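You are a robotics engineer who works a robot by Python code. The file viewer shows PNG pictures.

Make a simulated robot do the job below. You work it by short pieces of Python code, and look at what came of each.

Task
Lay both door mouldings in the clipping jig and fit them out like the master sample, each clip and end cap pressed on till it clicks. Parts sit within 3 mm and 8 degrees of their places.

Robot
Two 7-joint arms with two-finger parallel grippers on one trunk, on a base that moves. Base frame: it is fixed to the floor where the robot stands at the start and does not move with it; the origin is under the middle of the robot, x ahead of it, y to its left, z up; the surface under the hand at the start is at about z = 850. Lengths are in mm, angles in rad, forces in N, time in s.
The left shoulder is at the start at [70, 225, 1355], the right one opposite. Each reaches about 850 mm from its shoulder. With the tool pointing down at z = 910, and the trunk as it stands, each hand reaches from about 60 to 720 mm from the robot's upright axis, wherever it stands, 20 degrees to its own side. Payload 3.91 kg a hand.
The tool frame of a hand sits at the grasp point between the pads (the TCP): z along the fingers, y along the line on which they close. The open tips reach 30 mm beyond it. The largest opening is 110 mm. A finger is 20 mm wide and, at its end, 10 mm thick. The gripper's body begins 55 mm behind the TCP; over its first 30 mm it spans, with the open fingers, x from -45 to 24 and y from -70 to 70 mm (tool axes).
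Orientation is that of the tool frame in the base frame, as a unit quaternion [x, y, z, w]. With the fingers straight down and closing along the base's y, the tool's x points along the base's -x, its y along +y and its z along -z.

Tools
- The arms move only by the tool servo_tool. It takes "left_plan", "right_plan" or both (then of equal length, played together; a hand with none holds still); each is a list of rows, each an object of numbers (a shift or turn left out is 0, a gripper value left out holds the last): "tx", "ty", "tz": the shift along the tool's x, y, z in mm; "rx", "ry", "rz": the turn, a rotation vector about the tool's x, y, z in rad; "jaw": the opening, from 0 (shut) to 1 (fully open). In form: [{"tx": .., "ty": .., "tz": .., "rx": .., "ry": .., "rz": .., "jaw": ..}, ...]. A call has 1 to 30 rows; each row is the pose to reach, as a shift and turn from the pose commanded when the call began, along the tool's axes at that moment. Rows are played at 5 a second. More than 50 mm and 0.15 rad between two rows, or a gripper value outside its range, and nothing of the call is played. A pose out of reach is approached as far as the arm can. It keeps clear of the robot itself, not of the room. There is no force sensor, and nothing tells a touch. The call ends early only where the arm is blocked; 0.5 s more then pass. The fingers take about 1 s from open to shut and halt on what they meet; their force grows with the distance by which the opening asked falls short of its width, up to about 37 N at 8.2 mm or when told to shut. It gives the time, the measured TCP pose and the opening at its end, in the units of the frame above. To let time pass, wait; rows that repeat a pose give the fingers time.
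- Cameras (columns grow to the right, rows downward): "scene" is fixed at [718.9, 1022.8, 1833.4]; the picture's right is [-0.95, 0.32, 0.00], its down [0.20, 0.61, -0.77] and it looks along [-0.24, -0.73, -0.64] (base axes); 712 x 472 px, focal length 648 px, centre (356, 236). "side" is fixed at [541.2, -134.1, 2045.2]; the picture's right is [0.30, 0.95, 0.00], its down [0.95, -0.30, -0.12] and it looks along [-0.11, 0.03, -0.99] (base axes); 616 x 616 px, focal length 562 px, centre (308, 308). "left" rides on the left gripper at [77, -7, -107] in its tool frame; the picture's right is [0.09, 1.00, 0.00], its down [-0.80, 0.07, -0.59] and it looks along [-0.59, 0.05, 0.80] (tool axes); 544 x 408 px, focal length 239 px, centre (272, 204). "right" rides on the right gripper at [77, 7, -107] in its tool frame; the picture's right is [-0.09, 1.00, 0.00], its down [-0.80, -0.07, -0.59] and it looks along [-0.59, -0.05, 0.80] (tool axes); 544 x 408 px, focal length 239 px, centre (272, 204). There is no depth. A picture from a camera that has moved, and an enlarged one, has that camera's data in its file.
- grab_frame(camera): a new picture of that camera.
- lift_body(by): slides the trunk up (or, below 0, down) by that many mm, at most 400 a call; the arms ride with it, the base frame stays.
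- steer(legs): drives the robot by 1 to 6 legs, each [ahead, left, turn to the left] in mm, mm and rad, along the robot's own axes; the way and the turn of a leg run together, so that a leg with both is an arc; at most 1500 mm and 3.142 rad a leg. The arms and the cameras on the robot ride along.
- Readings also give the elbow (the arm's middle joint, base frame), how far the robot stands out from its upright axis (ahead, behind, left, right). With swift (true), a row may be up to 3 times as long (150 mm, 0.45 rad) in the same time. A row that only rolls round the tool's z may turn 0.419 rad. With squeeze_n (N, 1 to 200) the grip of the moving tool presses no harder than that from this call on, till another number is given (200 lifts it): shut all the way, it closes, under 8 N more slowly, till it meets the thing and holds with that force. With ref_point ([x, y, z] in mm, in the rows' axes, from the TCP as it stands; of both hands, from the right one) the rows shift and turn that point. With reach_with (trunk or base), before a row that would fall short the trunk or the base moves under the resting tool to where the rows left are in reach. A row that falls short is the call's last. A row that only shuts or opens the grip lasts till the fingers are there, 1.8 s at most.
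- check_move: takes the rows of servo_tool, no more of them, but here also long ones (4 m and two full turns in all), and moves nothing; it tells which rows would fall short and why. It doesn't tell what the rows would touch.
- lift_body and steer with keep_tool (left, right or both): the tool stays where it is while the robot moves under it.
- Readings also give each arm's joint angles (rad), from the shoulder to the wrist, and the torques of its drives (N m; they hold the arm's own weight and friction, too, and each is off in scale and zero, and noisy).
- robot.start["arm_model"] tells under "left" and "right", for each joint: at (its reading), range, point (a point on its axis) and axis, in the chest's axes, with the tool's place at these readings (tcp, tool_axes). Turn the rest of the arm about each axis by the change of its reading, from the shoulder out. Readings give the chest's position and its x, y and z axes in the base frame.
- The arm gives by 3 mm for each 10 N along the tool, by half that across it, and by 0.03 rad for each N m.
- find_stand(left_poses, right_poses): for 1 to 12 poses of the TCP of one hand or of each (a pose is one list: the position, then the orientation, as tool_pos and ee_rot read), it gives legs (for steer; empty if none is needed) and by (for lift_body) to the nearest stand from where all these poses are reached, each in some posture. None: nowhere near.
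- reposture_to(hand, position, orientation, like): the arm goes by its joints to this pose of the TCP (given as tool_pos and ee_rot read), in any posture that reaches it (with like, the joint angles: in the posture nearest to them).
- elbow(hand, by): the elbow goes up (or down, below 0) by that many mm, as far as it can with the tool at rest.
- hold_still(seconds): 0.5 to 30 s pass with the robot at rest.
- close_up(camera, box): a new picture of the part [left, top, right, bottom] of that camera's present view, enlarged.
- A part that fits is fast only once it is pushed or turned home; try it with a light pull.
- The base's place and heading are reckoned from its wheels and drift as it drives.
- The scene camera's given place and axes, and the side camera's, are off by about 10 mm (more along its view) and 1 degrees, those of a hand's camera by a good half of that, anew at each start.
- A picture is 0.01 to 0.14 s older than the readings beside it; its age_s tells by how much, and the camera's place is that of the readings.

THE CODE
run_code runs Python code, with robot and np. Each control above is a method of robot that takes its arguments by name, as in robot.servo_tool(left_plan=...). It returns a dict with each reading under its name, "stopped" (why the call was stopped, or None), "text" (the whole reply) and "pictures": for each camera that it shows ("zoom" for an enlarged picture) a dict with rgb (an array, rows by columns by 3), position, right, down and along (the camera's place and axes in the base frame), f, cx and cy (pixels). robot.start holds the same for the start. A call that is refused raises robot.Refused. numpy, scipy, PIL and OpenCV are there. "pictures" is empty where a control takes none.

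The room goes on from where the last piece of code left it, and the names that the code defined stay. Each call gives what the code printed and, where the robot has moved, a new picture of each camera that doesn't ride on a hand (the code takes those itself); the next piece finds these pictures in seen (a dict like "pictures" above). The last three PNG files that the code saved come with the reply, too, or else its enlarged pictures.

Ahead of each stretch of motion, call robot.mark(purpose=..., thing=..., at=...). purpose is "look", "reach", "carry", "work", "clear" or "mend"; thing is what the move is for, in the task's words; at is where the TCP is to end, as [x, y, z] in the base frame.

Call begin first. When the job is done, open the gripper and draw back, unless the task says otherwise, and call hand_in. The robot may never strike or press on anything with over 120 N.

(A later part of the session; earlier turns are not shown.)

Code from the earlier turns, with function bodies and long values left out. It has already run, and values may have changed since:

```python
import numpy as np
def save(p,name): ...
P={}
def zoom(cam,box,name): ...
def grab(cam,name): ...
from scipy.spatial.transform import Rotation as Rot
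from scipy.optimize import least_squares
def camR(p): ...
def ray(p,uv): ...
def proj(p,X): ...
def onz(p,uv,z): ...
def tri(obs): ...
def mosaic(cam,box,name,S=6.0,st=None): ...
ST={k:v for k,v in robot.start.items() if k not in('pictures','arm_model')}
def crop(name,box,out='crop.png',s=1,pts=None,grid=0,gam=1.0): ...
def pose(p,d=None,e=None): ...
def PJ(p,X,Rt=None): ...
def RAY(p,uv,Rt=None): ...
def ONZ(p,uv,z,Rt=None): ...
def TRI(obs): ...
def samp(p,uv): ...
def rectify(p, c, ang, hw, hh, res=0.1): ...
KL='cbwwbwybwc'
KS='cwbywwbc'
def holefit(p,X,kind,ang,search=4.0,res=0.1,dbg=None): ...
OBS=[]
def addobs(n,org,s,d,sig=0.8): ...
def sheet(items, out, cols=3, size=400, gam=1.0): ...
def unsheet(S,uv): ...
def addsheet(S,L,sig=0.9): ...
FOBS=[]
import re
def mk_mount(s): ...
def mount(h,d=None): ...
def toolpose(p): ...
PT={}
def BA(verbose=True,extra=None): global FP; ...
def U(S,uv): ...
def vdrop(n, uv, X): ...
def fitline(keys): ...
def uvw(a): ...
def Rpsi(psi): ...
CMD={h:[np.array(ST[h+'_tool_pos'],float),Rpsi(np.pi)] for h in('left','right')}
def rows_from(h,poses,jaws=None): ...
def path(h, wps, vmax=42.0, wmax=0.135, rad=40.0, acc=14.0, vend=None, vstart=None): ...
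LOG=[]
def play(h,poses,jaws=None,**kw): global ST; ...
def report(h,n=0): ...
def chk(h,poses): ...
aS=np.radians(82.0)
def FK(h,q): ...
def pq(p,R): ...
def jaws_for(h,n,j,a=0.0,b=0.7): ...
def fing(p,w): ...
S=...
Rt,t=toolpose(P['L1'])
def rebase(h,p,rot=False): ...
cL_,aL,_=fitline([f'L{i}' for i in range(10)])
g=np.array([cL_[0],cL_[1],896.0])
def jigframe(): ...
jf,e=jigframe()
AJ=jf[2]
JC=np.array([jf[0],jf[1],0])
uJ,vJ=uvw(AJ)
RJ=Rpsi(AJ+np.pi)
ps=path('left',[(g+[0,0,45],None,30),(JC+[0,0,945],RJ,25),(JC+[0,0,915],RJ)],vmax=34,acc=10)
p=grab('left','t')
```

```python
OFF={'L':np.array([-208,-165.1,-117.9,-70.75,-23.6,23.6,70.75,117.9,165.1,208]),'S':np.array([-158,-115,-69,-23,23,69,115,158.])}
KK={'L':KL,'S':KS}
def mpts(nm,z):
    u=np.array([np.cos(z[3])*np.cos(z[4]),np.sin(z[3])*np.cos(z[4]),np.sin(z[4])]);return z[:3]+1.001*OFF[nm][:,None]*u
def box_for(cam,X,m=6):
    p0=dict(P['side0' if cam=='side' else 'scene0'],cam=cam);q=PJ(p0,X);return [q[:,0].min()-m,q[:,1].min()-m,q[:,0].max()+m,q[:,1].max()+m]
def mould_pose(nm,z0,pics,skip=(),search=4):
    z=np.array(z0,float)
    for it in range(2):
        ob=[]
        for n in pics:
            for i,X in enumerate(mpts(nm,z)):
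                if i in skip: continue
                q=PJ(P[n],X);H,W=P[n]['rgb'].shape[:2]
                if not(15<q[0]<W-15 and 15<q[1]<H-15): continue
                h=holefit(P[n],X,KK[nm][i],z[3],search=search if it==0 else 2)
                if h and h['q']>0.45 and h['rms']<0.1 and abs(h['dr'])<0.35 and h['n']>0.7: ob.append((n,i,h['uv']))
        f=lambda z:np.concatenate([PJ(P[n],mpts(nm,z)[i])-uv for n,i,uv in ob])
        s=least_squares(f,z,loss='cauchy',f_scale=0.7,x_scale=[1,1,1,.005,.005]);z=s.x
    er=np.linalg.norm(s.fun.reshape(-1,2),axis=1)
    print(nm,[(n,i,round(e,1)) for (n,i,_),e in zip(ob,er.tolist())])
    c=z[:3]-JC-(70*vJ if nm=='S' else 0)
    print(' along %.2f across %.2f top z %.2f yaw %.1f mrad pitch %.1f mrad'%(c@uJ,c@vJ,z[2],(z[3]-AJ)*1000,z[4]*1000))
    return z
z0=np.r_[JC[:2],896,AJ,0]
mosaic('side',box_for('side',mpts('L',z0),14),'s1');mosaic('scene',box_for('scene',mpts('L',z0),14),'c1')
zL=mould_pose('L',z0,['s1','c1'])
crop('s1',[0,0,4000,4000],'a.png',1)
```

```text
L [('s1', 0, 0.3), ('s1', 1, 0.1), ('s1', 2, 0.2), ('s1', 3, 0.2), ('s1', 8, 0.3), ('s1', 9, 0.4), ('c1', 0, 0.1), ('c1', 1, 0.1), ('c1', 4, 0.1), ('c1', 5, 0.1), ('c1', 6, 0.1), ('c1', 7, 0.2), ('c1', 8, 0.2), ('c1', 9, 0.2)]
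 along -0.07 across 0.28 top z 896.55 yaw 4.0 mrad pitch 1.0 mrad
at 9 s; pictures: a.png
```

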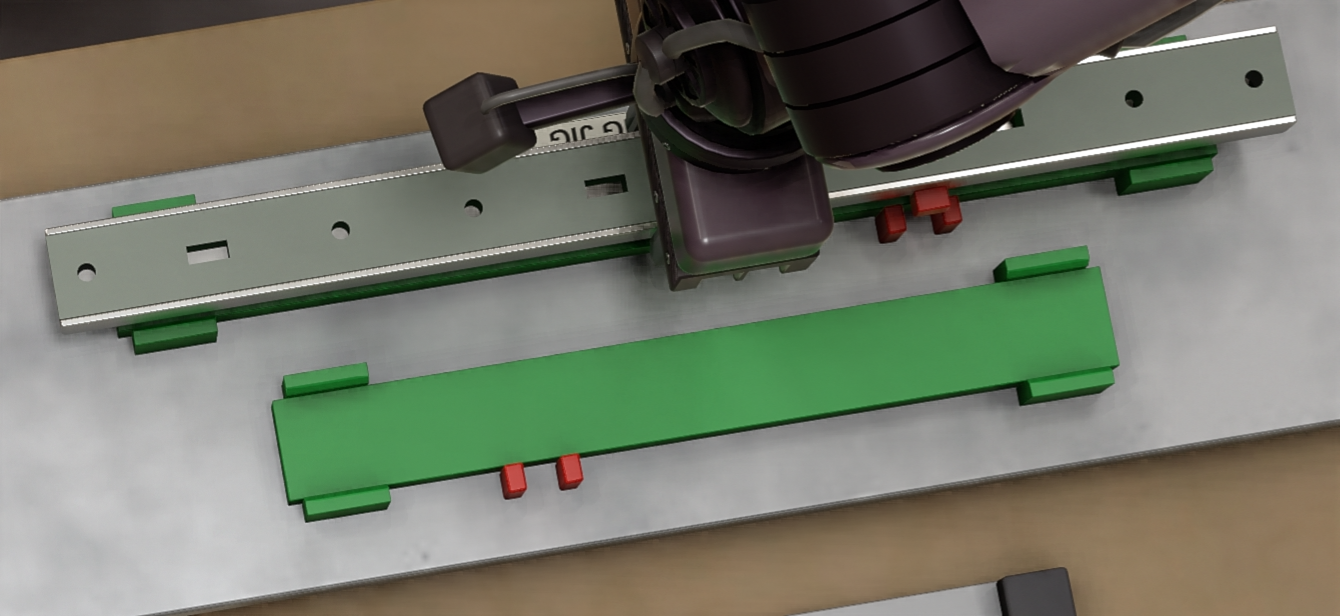

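```python
mosaic('left',[80,0,330,230],'L3')
def Rz(a): return Rot.from_rotvec([0,0,a]).as_matrix()
p0,R0=CMD['left']
d=-0.28*vJ
R1=Rz(-0.004)@R0
ps=[(p0+d+[0,0,-3],R1),(p0+d+[0,0,-8],R1),(p0+d+[0,0,-11.5],R1),(p0+d+[0,0,-13.0],R1)]
r=play('left',ps)
z0=np.r_[JC[:2],884.3,AJ,0]
mosaic('side',box_for('side',mpts('L',z0),14),'s1');mosaic('scene',box_for('scene',mpts('L',z0),14),'c1')
zL=mould_pose('L',z0,['s1','c1'])
crop('s1',[0,0,4000,4000],'a.png',1);crop('c1',[0,0,4000,4000],'b.png',1)
```

```text
t=10.1 rows=4 left pos=[303.3 139.1 907.8] -cmd=[-0.51 -1.7   5.8 ] rot(mrad)=[ 6.55 -7.56 -0.8 ] grip=36.0 stopped=None
   q [1.482, 0.614, -2.203, 2.086, -0.991, -0.391, -1.904] tau [8.48, -0.98, 3.43, 0.71, 0.71, 0.21, 0.01] chest [2.7, -0.7, 1356.0]
L [('s1', 0, 0.3), ('s1', 1, 0.2), ('s1', 2, 0.2), ('s1', 4, 7.7), ('s1', 8, 0.3), ('s1', 9, 0.4), ('c1', 0, 0.1), ('c1', 4, 0.1), ('c1', 5, 0.1), ('c1', 6, 0.1), ('c1', 7, 0.1), ('c1', 8, 0.2), ('c1', 9, 0.2)]
 along -0.39 across 0.49 top z 888.35 yaw -3.9 mrad pitch 16.2 mrad
at 10 s; pictures: scene, side, a.png, b.png
```

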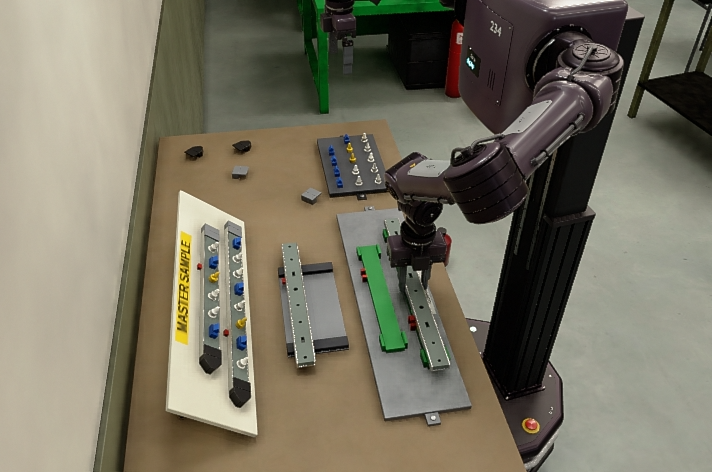

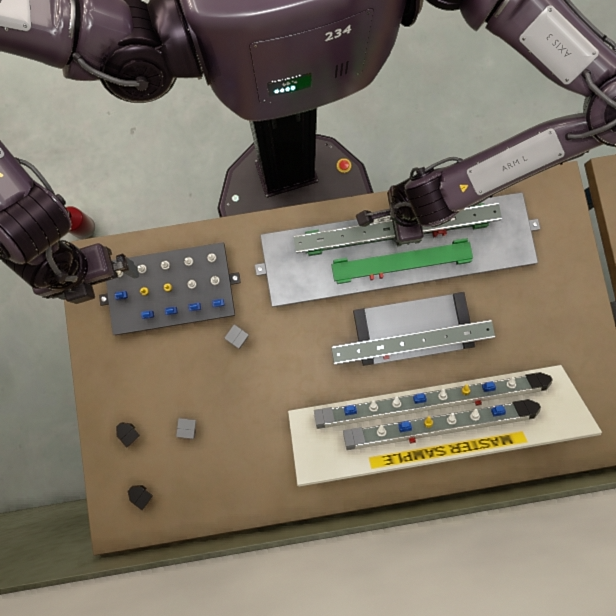

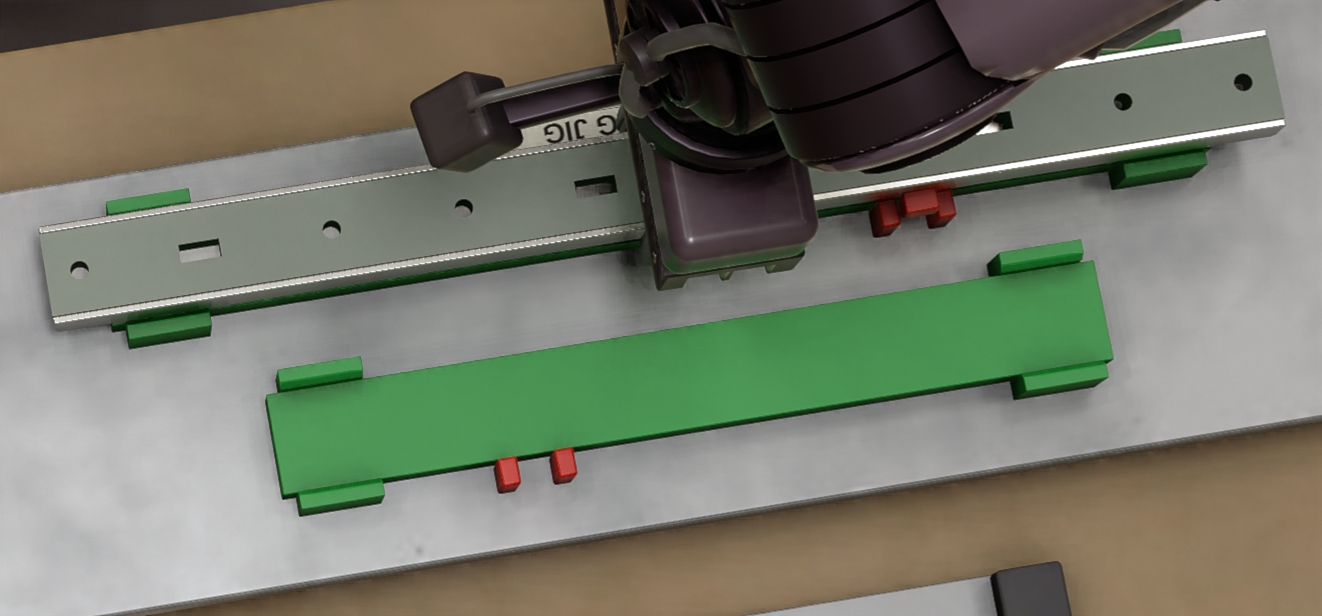

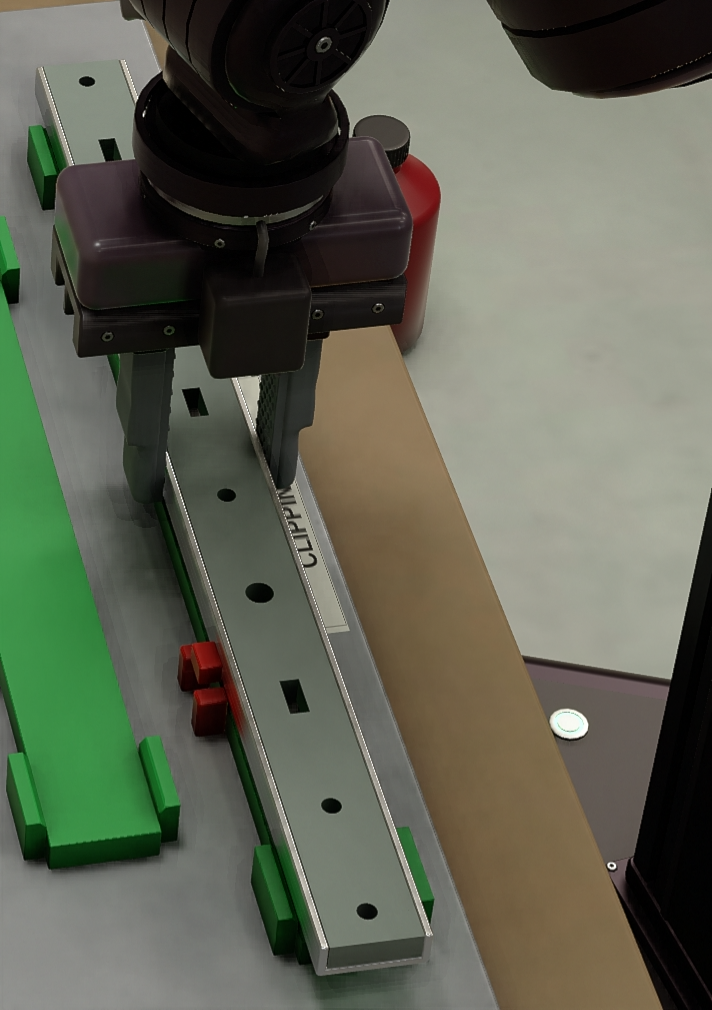

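```python
def J(a,b,z): return JC+a*uJ+b*vJ+np.array([0,0,z])
S=sheet([('s1',PJ(P['s1'],J(90,23,877)),60),('c1',PJ(P['c1'],J(90,23,877)),70),('s1',PJ(P['s1'],J(180,20,877)),70),('c1',PJ(P['c1'],J(190,20,877)),80)],'a.png',2,600,0.8)
```

```text
at 10 s; pictures: a.png
```

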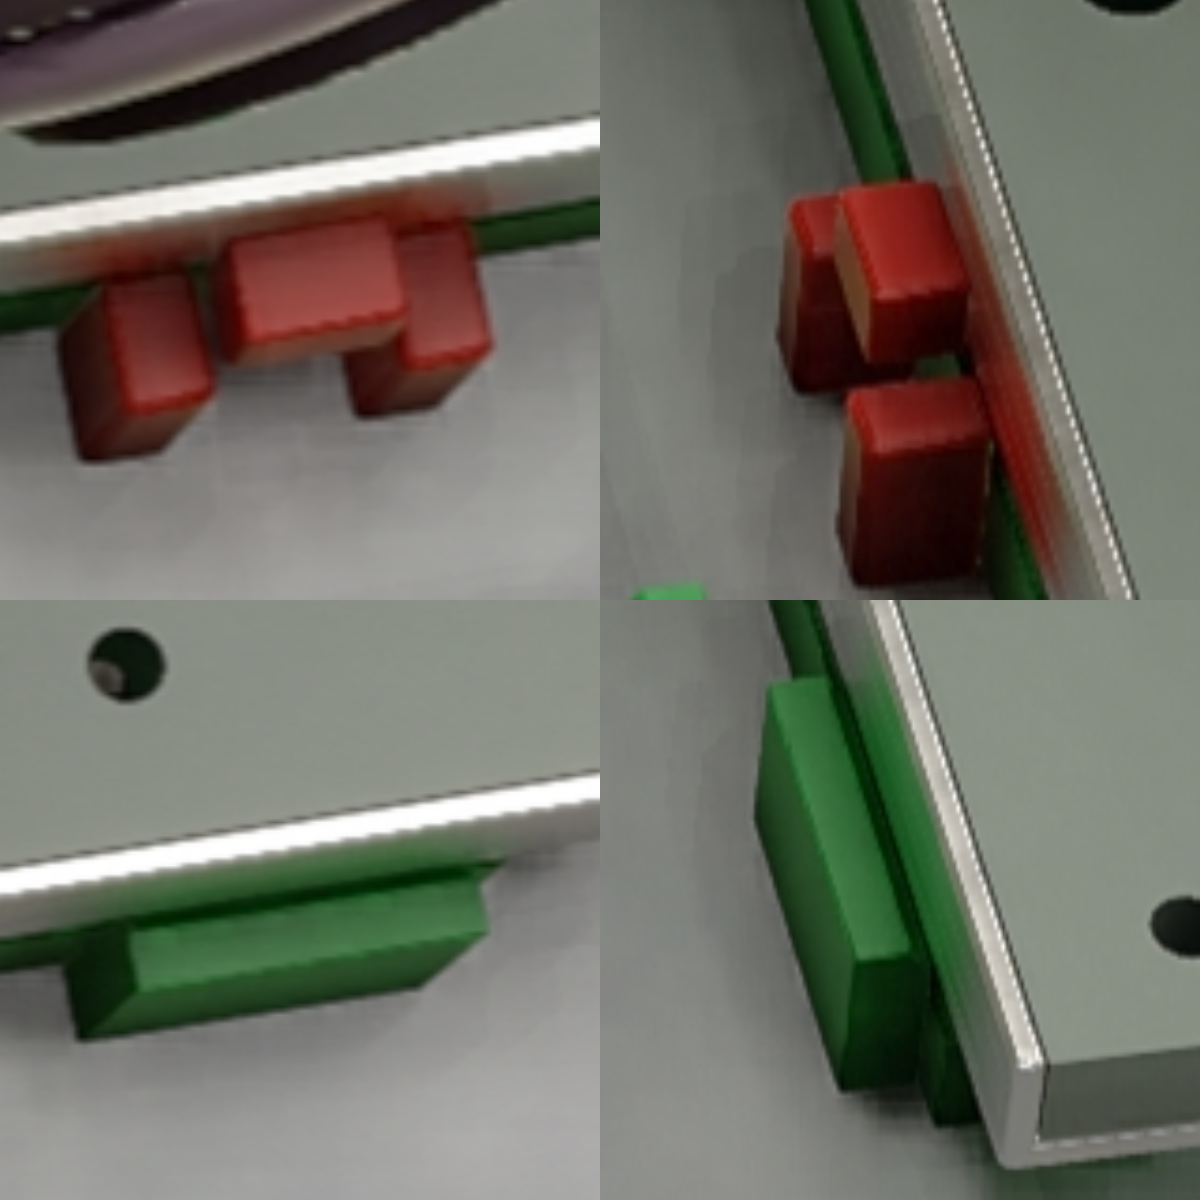

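```python
def toJ(X): X=np.asarray(X);return np.array([(X-JC)@uJ,(X-JC)@vJ,X[2]])
for nm,uvs in dict(TLa=[(245,342),(838,188)],TLb=[(407,311),(868,293)],FLb_lo=[(410,368),(843,391)],FLb_hi=[(494,350),(859,449)],FLa_lo=[(128,415),(791,200)],Ga=[(136,993),(771,682)],Gb=[(488,932),(856,962)]).items():
    X,e=TRI([unsheet(S,q) for q in uvs]);print(nm,toJ(X),e)
    if nm=='TLb': print('  bottom',vdrop(*unsheet(S,(870,364)),X))
    if nm=='TLa': print('  bottom',vdrop(*unsheet(S,(228,366)),X))
print('FLa_hi',toJ(ONZ(P['s1'],unsheet(S,(215,398))[1],875.2)))
X=ONZ(P['c1'],unsheet(S,(1017,1064))[1],888.35+220*.0162);print('end',toJ(X),vdrop(*unsheet(S,(1003,1168)),X))
print('guide inner top',toJ(ONZ(P['c1'],unsheet(S,(907,956))[1],876.4)),'inner',toJ(ONZ(P['c1'],unsheet(S,(929,973))[1],874.4)))
```

```text
TLa [ 83.7   26.83 883.68] [0.05 0.05]
  bottom (np.float64(877.6621341093245), array([-0.5 , -0.47]))
TLb [ 95.22  26.94 884.35] [0.34 0.34]
  bottom (np.float64(876.1382667452636), array([-1.05, -0.1 ]))
FLb_lo [ 97.18  29.   875.57] [0.15 0.15]
FLb_hi [103.27  28.96 875.73] [0.38 0.38]
FLa_lo [ 76.84  28.66 875.12] [0.18 0.18]
Ga [165.2   25.14 876.4 ] [0.29 0.29]
Gb [195.18  25.06 876.28] [0.02 0.02]
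FLa_hi [ 83.16  28.65 875.2 ]
end [219.25  18.92 891.91] (np.float64(878.3145346790797), array([-0.01, -0.  ]))
guide inner top [195.34  20.72 876.4 ] inner [195.85  18.8  874.4 ]
at 10 s; pictures: none, as the robot has not moved
```

```python
robot.mark(purpose='mend',thing='long door moulding',at=[float(JC[0]),float(JC[1]),903.0])
p0,R0=CMD['left']
d=-0.7*vJ+0.7*uJ
R1=Rz(0.002)@R0
ps=[(p0+[0,0,5.5],R0),(p0+d+[0,0,6],R1),(p0+d+[0,0,4],R1),(p0+d+[0,0,1.8],R1),(p0+d+[0,0,0.3],R1)]
r=play('left',ps)
mosaic('side',box_for('side',mpts('L',z0),14),'s1');mosaic('scene',box_for('scene',mpts('L',z0),14),'c1')
zL=mould_pose('L',z0,['s1','c1'])
crop('c1',[0,0,4000,4000],'b.png',1)
```

```text
t=11.3 rows=5 left pos=[303.4 140.2 906.6] -cmd=[ 0.19 -1.39  4.3 ] rot(mrad)=[ 5.24 -6.05  0.02] grip=36.0 stopped=None
   q [1.482, 0.625, -2.204, 2.091, -0.986, -0.394, -1.911] tau [8.52, -1.1, 3.79, 0.95, 0.55, 0.32, 0.0] chest [1.7, -1.4, 1354.1]
L [('s1', 0, 0.3), ('s1', 1, 0.2), ('s1', 2, 0.3), ('s1', 4, 9.2), ('s1', 8, 0.3), ('s1', 9, 0.4), ('c1', 0, 0.2), ('c1', 1, 0.5), ('c1', 4, 0.2), ('c1', 5, 0.1), ('c1', 6, 0.0), ('c1', 7, 0.1), ('c1', 8, 0.2), ('c1', 9, 0.1)]
 along 0.64 across -0.09 top z 888.17 yaw -2.1 mrad pitch 14.6 mrad
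at 11 s; pictures: scene, side, b.png
```

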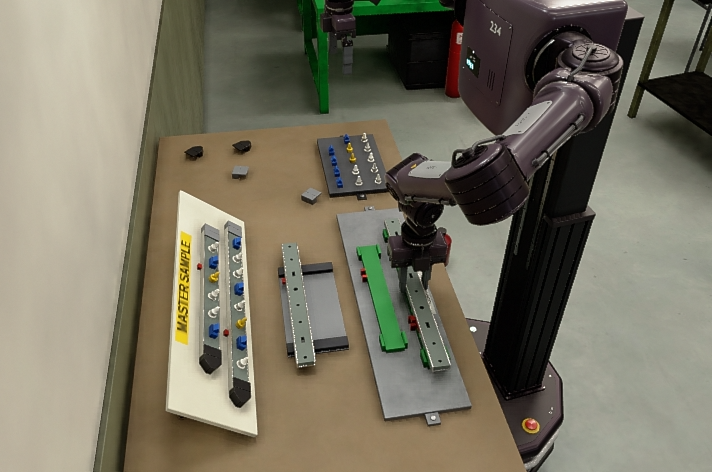

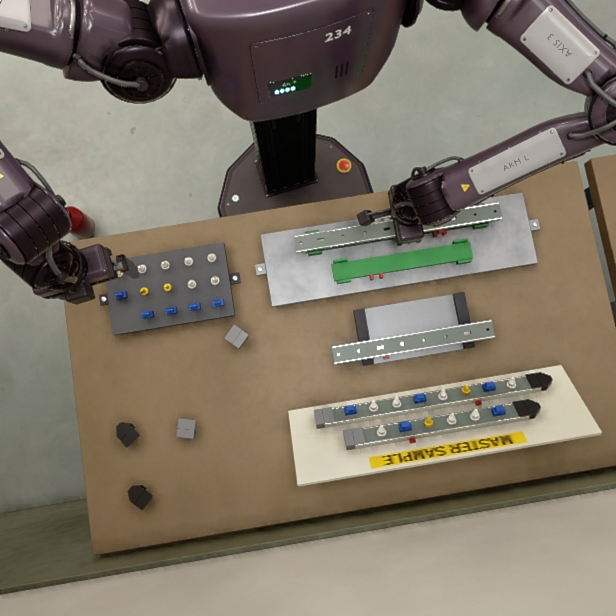

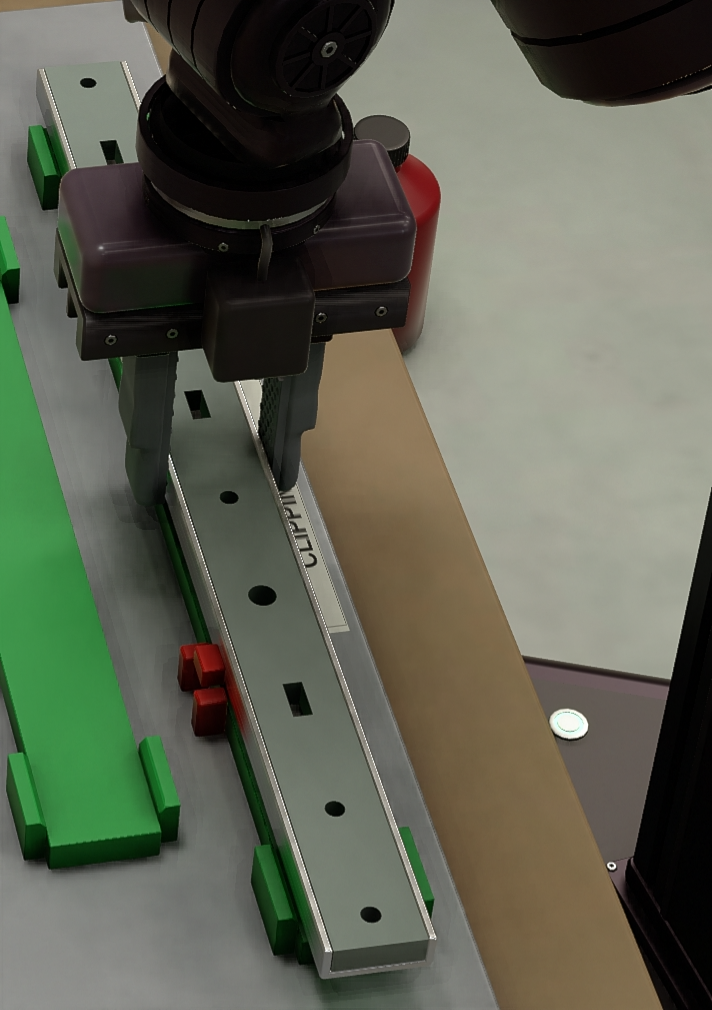

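```python
def jac(h,st):
    q=st[h+'_joint angles'];t,R,pts,axs=FK(h,q)
    return np.array([np.r_[np.cross(a,(t-c)/1000),a] for c,a in zip(pts,axs)]).T
def wrench(h,st,st0):
    Jm=jac(h,st);dt=np.array(st[h+'_joint torques'])-np.array(st0[h+'_joint torques'])
    w=1/np.array([.5,.5,.3,.3,.08,.08,.05])
    W=np.linalg.lstsq(Jm.T*w[:,None],-dt*w,rcond=None)[0];return W,Jm.T@W+dt
for k in(-2,-1):
    W,res=wrench('left',LOG[k][3],LOG[-3][3]);print(W,res,'along u,v: M',W[3:]@uJ,W[3:]@vJ,'F',W[:3]@uJ,W[:3]@vJ)
mosaic('left',[80,0,400,240],'t')
crop('t',[0,0,4000,4000],'a.png',0.7,gam=0.7)
S=sheet([('s1',PJ(P['s1'],J(90,23,877)),60),('c1',PJ(P['c1'],J(90,23,877)),70),('s1',PJ(P['s1'],J(-185,0,877)),110),('c1',PJ(P['c1'],J(-185,10,877)),90),('s1',PJ(P['s1'],J(185,0,877)),110),('c1',PJ(P['c1'],J(0,0,877)),120)],'b.png',3,500,0.7)
```

```text
[ 0.52  3.38 14.89 -0.19 -0.11 -0.05] [-0.16  0.1   0.07 -0.01 -0.   -0.   -0.  ] along u,v: M -0.1367693092914454 -0.1723425248966706 F 3.4217389779050427 0.043643754421194586
[ 0.51  4.37 13.21 -0.57 -0.27 -0.05] [-0.37  0.23  0.16 -0.01 -0.01 -0.   -0.  ] along u,v: M -0.3444211739119925 -0.5310006261752159 F 4.397965630017534 -0.10317997697306915
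at 11 s; pictures: a.png, b.png
```

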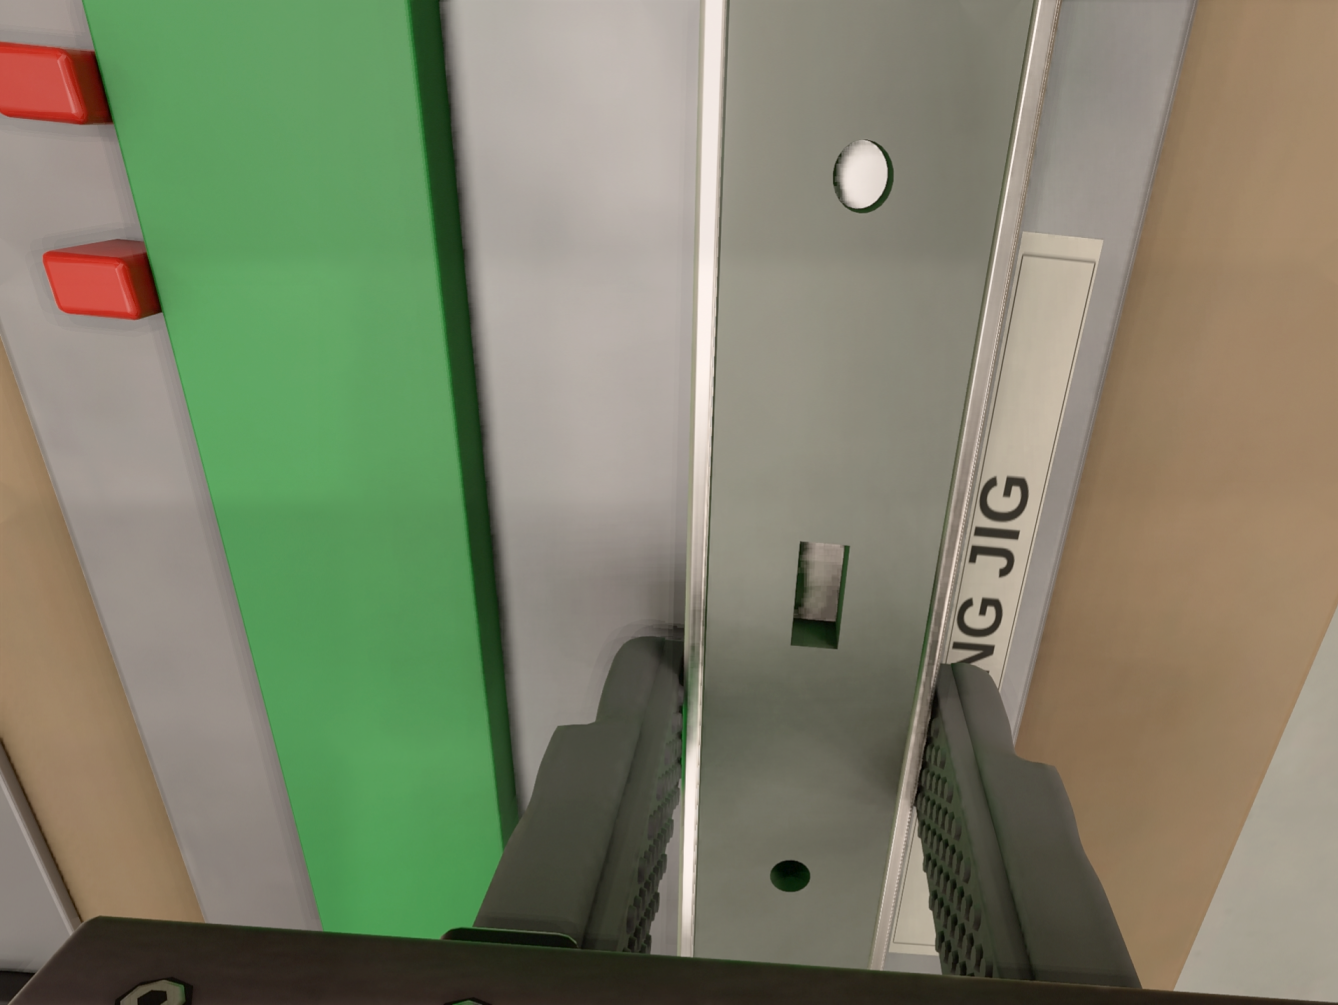

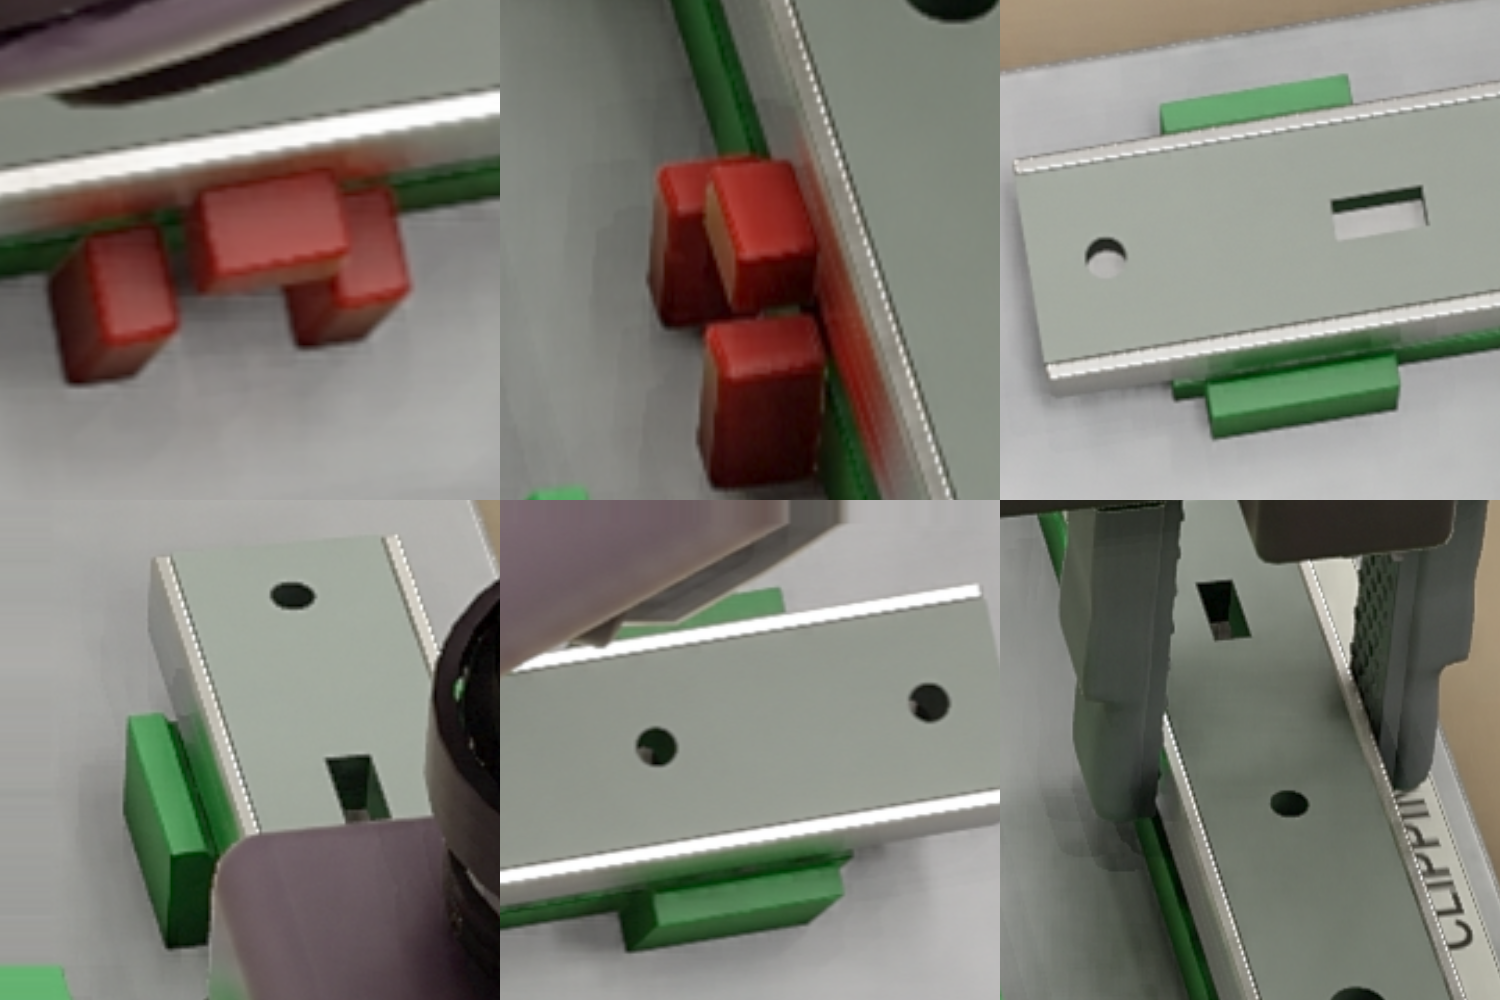

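```python
Xb=np.array([[455,10,862],[490,235,862]])
mosaic('side',box_for('side',Xb,20),'s2');mosaic('scene',box_for('scene',Xb,20),'c2')
S4=sheet([('s2',PJ(P['s2'],[450,22,862]),70),('c2',PJ(P['c2'],[450,22,862]),70),('s2',PJ(P['s2'],[480,232,862]),70),('c2',PJ(P['c2'],[480,232,862]),80)],'a.png',2,560,0.55)
for nm,uvs in dict(TLa=[(212,277),(708,168)],TLb=[(350,250),(737,256)],FLb_hi=[(412,293),(718,374)],FLa_lo=[(106,344),(661,164)]).items():
    X,e=TRI([unsheet(S,q) for q in uvs]);print(nm,toJ(X),e)
    if nm=='TLb': print('  bottom',vdrop(*unsheet(S,(738,315)),X))
    if nm=='TLa': print('  bottom',vdrop(*unsheet(S,(197,296)),X))
```

```text
TLa [ 84.67  26.11 883.04] [0.04 0.04]
  bottom (np.float64(877.0486288320155), array([-0.3 , -0.28]))
TLb [ 96.44  26.05 883.86] [0.19 0.19]
  bottom (np.float64(875.7268850308677), array([-1.3 , -0.13]))
FLb_hi [103.3   28.91 875.72] [0.22 0.22]
FLa_lo [ 76.76  28.51 875.36] [0.21 0.21]
at 11 s; pictures: a.png
```

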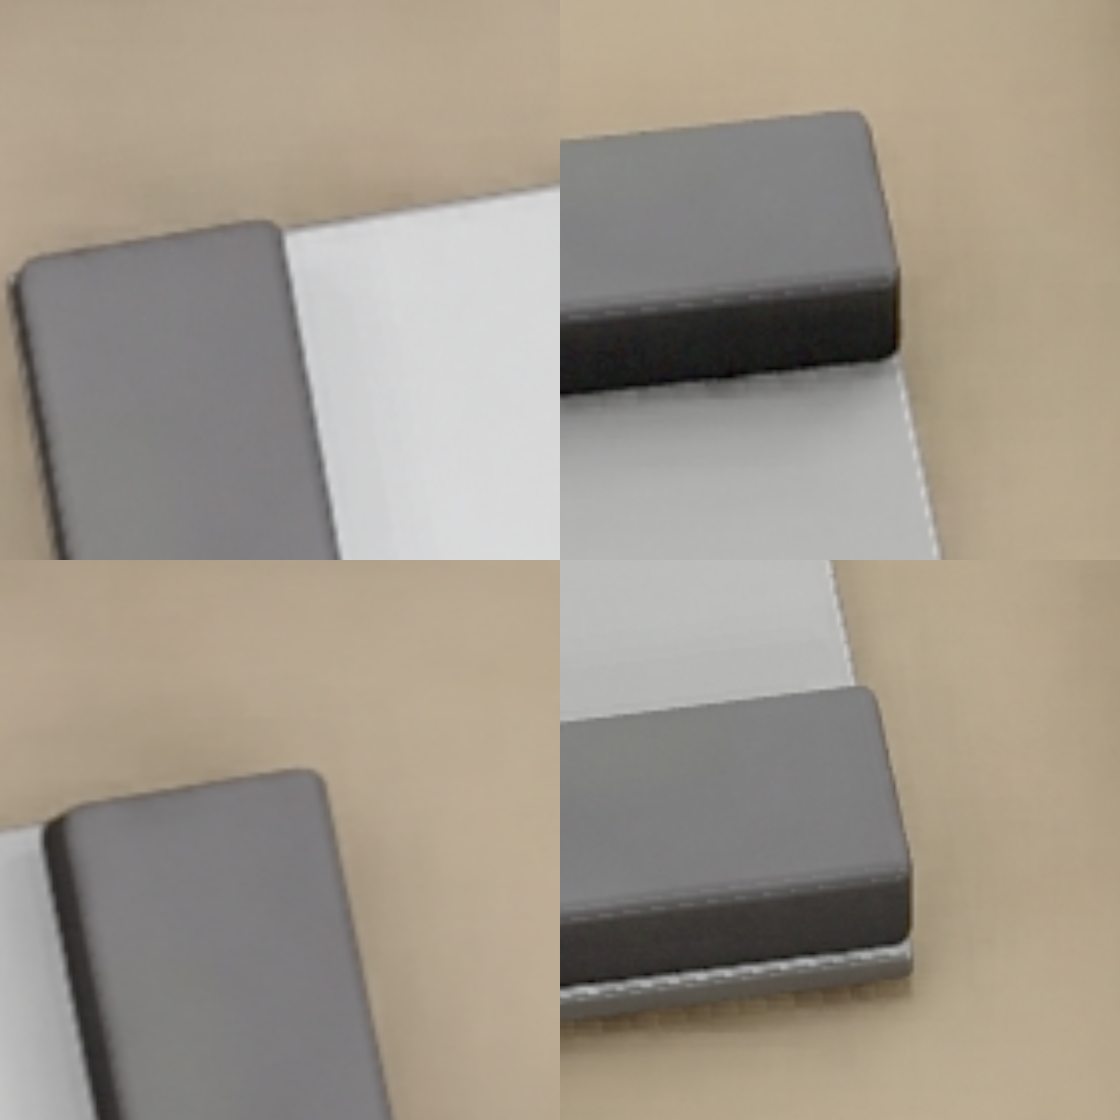

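```python
for uvs in [[(16,259),(864,108)],[(279,216),(899,270)],[(68,806),(873,684)],[(323,763),(909,866)]]: print(TRI([unsheet(S4,q) for q in uvs]))
p0,R0=CMD['left']
d=-0.7*uJ-0.1*vJ
ps=[(p0+[0,0,4.5],R0),(p0+d+[0,0,5],R0),(p0+d+[0,0,3.2],R0),(p0+d+[0,0,1.4],R0),(p0+d+[0,0,0],R0)]
r=play('left',ps)
mosaic('side',box_for('side',mpts('L',z0),14),'s1');mosaic('scene',box_for('scene',mpts('L',z0),14),'c1')
zL=mould_pose('L',z0,['s1','c1'])
S=sheet([('s1',PJ(P['s1'],J(90,23,877)),60),('c1',PJ(P['c1'],J(90,23,877)),70),('s1',PJ(P['s1'],J(180,20,877)),70),('c1',PJ(P['c1'],J(190,20,877)),80)],'a.png',2,500,0.8)
```

```text
(array([441.32,   0.22, 861.81]), array([0.12, 0.12]))
(array([444.71,  23.52, 863.18]), array([0.08, 0.08]))
(array([471.51, 214.94, 862.11]), array([0.03, 0.03]))
(array([474.83, 237.62, 862.91]), array([0.18, 0.18]))
t=12.4 rows=5 left pos=[302.1 140.8 904.4] -cmd=[-0.92 -0.11  2.1 ] rot(mrad)=[-6.95  1.91  1.53] grip=36.0 stopped=None
   q [1.473, 0.63, -2.206, 2.086, -0.97, -0.394, -1.923] tau [10.31, 0.51, 3.71, 1.45, -0.47, 0.39, -0.22] chest [3.9, -1.6, 1355.2]
L [('s1', 0, 0.3), ('s1', 1, 0.1), ('s1', 2, 0.2), ('s1', 3, 0.2), ('s1', 8, 0.3), ('s1', 9, 0.4), ('c1', 0, 0.1), ('c1', 1, 0.1), ('c1', 4, 0.1), ('c1', 5, 0.1), ('c1', 6, 0.2), ('c1', 7, 0.2), ('c1', 8, 0.2), ('c1', 9, 0.2)]
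 along -0.52 across -0.53 top z 884.93 yaw 0.3 mrad pitch -0.5 mrad
at 12 s; pictures: scene, side, a.png
```

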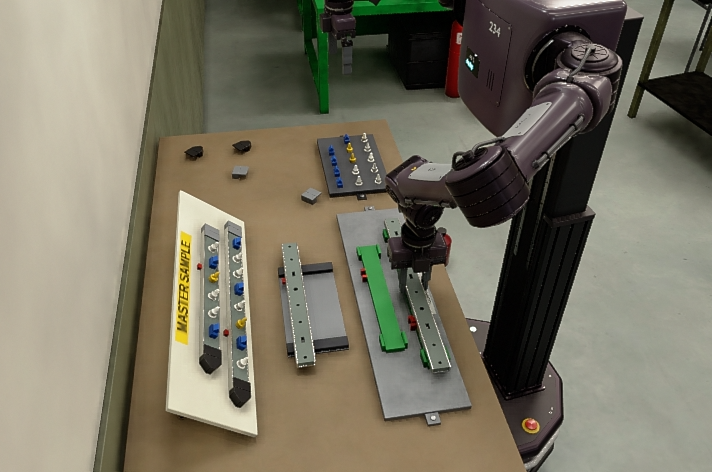

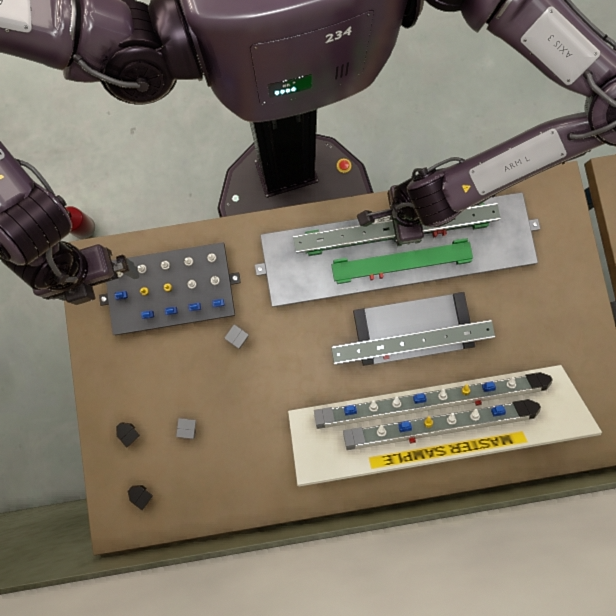

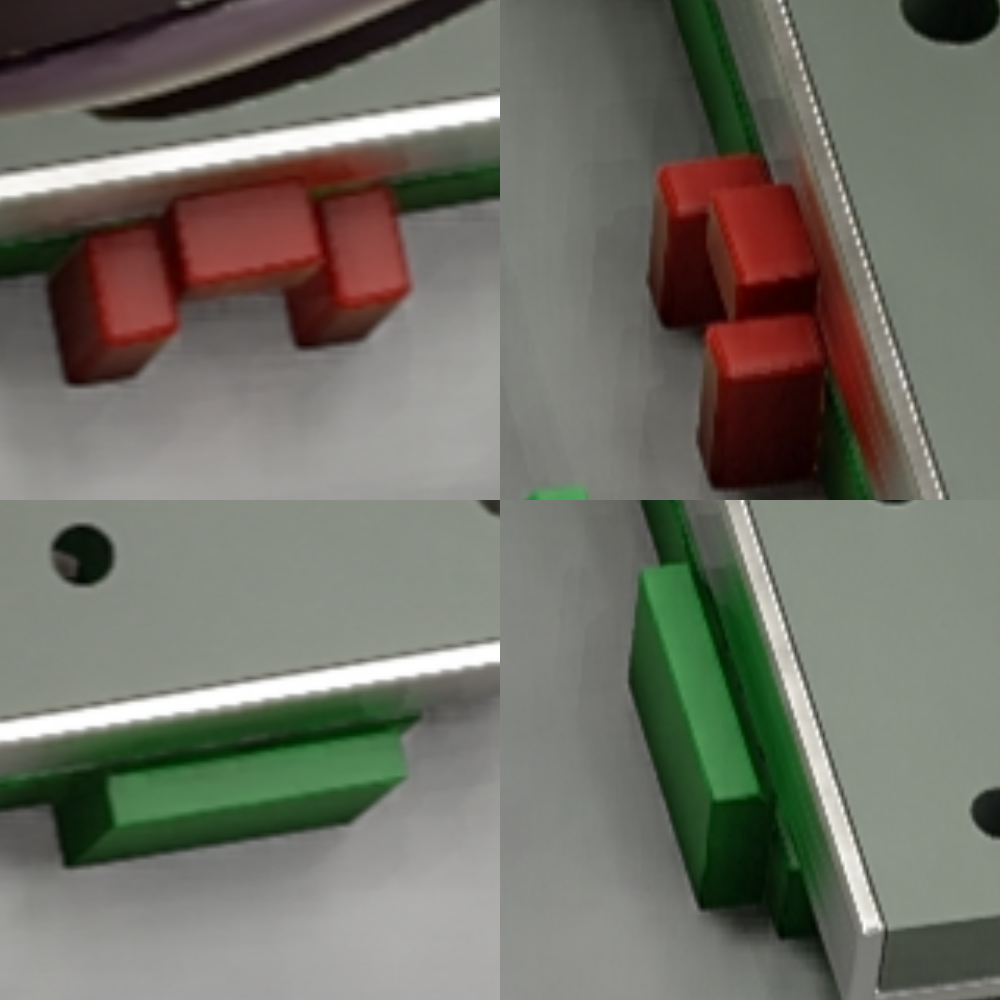

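```python
Xm,e=TRI([('mS',np.array([903,636])*2.),('mC',np.array([323,599])/.7)]);print('master clip tip',Xm,e)
assert Xm[2]<945 or Xm[0]>625
cS_,aS,_=fitline([f'S{i}' for i in range(8)])
p0,R0=CMD['left']
robot.mark(purpose='clear',thing='long door moulding',at=[float(p0[0]),float(p0[1]),935])
r=play('left',[(p0+[0,0,1.2],R0),(p0+[0,0,1.2],R0)],[50,56])
g=np.array([cS_[0],cS_[1],896.0])
robot.mark(purpose='reach',thing='short door moulding',at=[float(v) for v in g])
RS=Rpsi(aS+np.pi)
ps=path('left',[(p0+[0,0,45],None,28),(g+[0,0,52],RS,28),(g,RS)],vmax=40,acc=11)
r=play('left',ps+[ps[-1]],[None]*len(ps)+[0])
p=grab('left','t')
```

```text
master clip tip [639.    22.4  917.51] [0.18 0.18]
t=13.3 rows=2 left pos=[301.8 140.7 902.6] -cmd=[-1.22 -0.21 -0.9 ] rot(mrad)=[ 1.31 -1.51  1.53] grip=55.7 stopped=None
   q [1.47, 0.62, -2.206, 2.079, -0.977, -0.396, -1.916] tau [12.57, -0.12, 5.14, 1.56, -0.09, -0.13, 0.03] chest [2.4, -1.5, 1355.1]
t=17.2 rows=13 left pos=[544.2  95.1 895.5] -cmd=[ 0.61 -1.82 -0.5 ] rot(mrad)=[ 5.64 -0.39 -0.57] grip=35.8 stopped=None
   q [1.468, 0.202, -2.128, 1.126, -1.0, 0.138, -2.288] tau [18.94, -0.99, 6.04, -1.27, 0.34, 0.2, -0.05] chest [4.8, -1.9, 1351.8]
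t (408, 544, 3) {'position': array([ 539.1,   18.1, 1001.8]), 'right': array([-1.  ,  0.05, -0.  ]), 'down': array([0.04, 0.8 , 0.6 ]), 'along': array([ 0.03,  0.6 , -0.8 ]), 'f': 238.9, 'cx': 272.0, 'cy': 204.0, 'age_s': 0.024}
at 17 s; pictures: scene, side, t.png
```

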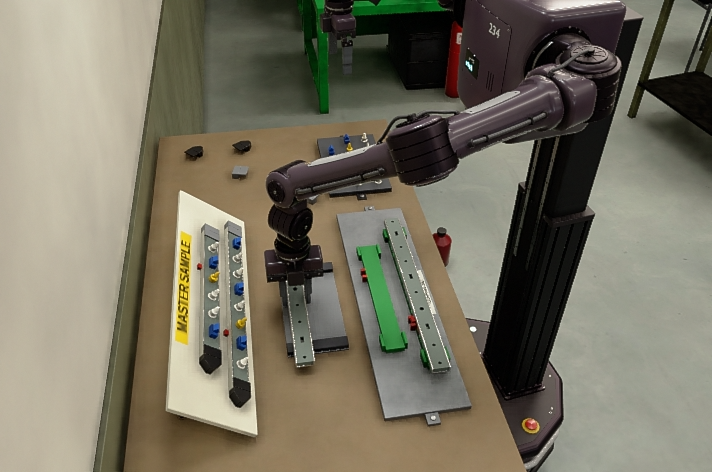

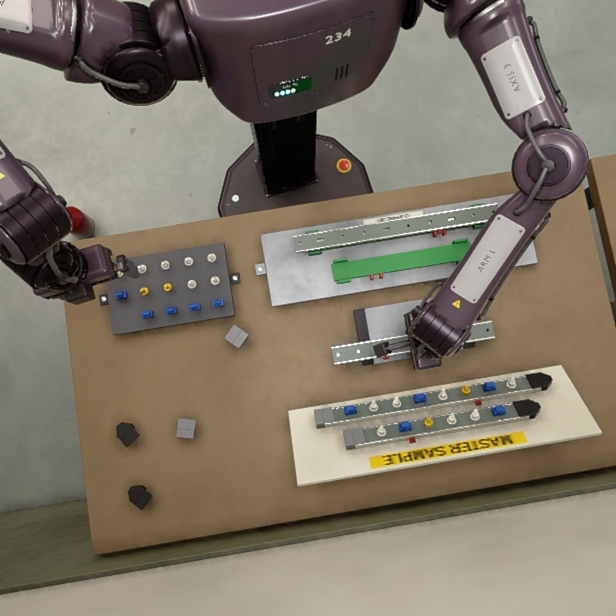

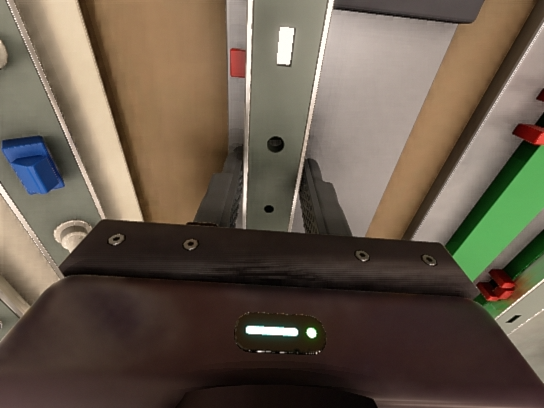

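```python
T=J(0,70,913.0)
robot.mark(purpose='carry',thing='short door moulding',at=[float(T[0]),float(T[1]),904.0])
ps=path('left',[(g+[0,0,45],None,30),(T+[0,0,30],RJ,25),(T,RJ)],vmax=34,acc=9)
r=play('left',ps)
z0=np.r_[T[:2],894,AJ,0]
mosaic('side',box_for('side',mpts('S',z0),14),'s1');mosaic('scene',box_for('scene',mpts('S',z0),14),'c1')
zS=mould_pose('S',z0,['s1','c1'])
S=sheet([('s1',PJ(P['s1'],J(-60,93,879)),60),('c1',PJ(P['c1'],J(-60,93,879)),70)],'a.png',2,500,0.8)
```

```text
t=19.8 rows=11 left pos=[373.1 131.  913.3] -cmd=[-0.31 -0.02  0.3 ] rot(mrad)=[ 4.13 -1.71 -0.47] grip=35.8 stopped=None
   q [1.522, 0.562, -2.149, 1.904, -1.007, -0.232, -1.993] tau [14.91, 0.63, 6.74, 0.89, 0.06, -0.05, -0.04] chest [4.1, -1.0, 1354.5]
S [('s1', 0, 0.2), ('s1', 1, 0.1), ('s1', 2, 0.1), ('s1', 3, 0.4), ('s1', 7, 0.4), ('c1', 3, 0.1), ('c1', 4, 0.0), ('c1', 5, 0.1), ('c1', 6, 0.2), ('c1', 7, 0.1)]
 along 0.45 across 0.25 top z 894.20 yaw -0.5 mrad pitch -1.4 mrad
at 20 s; pictures: scene, side, a.png
```

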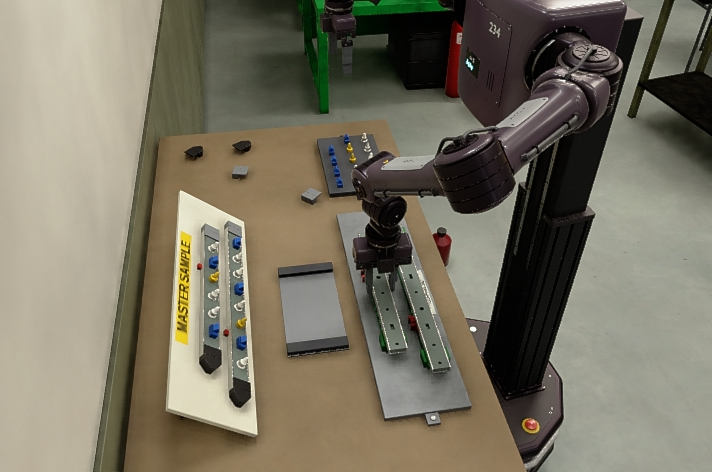

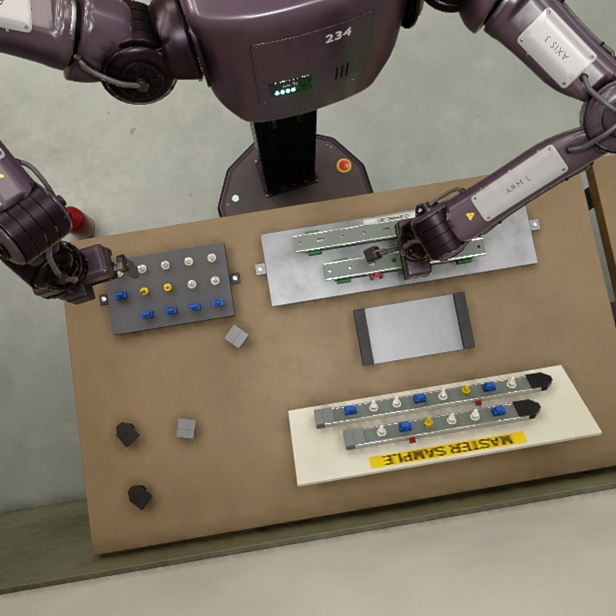

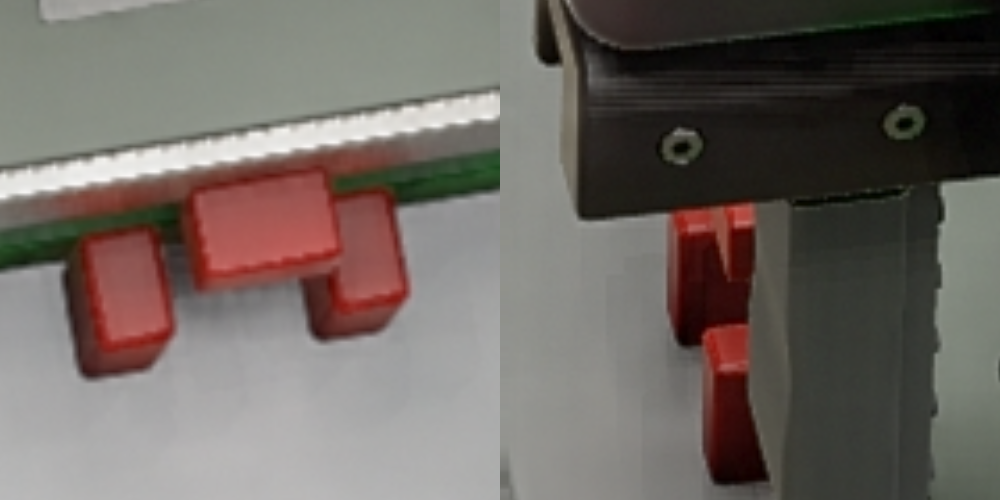

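```python
p0,R0=CMD['left']
d=-0.5*uJ-0.25*vJ
ps=[(p0+d+[0,0,-1.5],R0),(p0+d+[0,0,-4],R0),(p0+d+[0,0,-7],R0),(p0+d+[0,0,-9.8],R0)]
r=play('left',ps)
z0=np.r_[T[:2],885,AJ,0]
mosaic('side',box_for('side',mpts('S',z0),14),'s1');mosaic('scene',box_for('scene',mpts('S',z0),14),'c1')
zS=mould_pose('S',z0,['s1','c1'])
```

```text
t=20.9 rows=4 left pos=[372.7 129.  906.5] -cmd=[-0.39 -1.56  3.3 ] rot(mrad)=[-4.72 -6.76 -0.47] grip=35.8 stopped=None
   q [1.506, 0.562, -2.152, 1.892, -0.983, -0.244, -2.009] tau [11.53, -1.02, 4.39, 0.52, -0.23, 0.08, 0.01] chest [3.8, -0.8, 1353.8]
S [('s1', 0, 0.1), ('s1', 1, 0.0), ('s1', 2, 0.2), ('s1', 3, 0.4), ('s1', 7, 0.3), ('c1', 3, 0.1), ('c1', 4, 0.1), ('c1', 5, 0.1), ('c1', 6, 0.1), ('c1', 7, 0.2)]
 along -0.87 across 0.14 top z 888.08 yaw 0.4 mrad pitch -21.4 mrad
at 21 s; pictures: scene, side, 230_zoom.png, 231_zoom.png, 232_zoom.png
```

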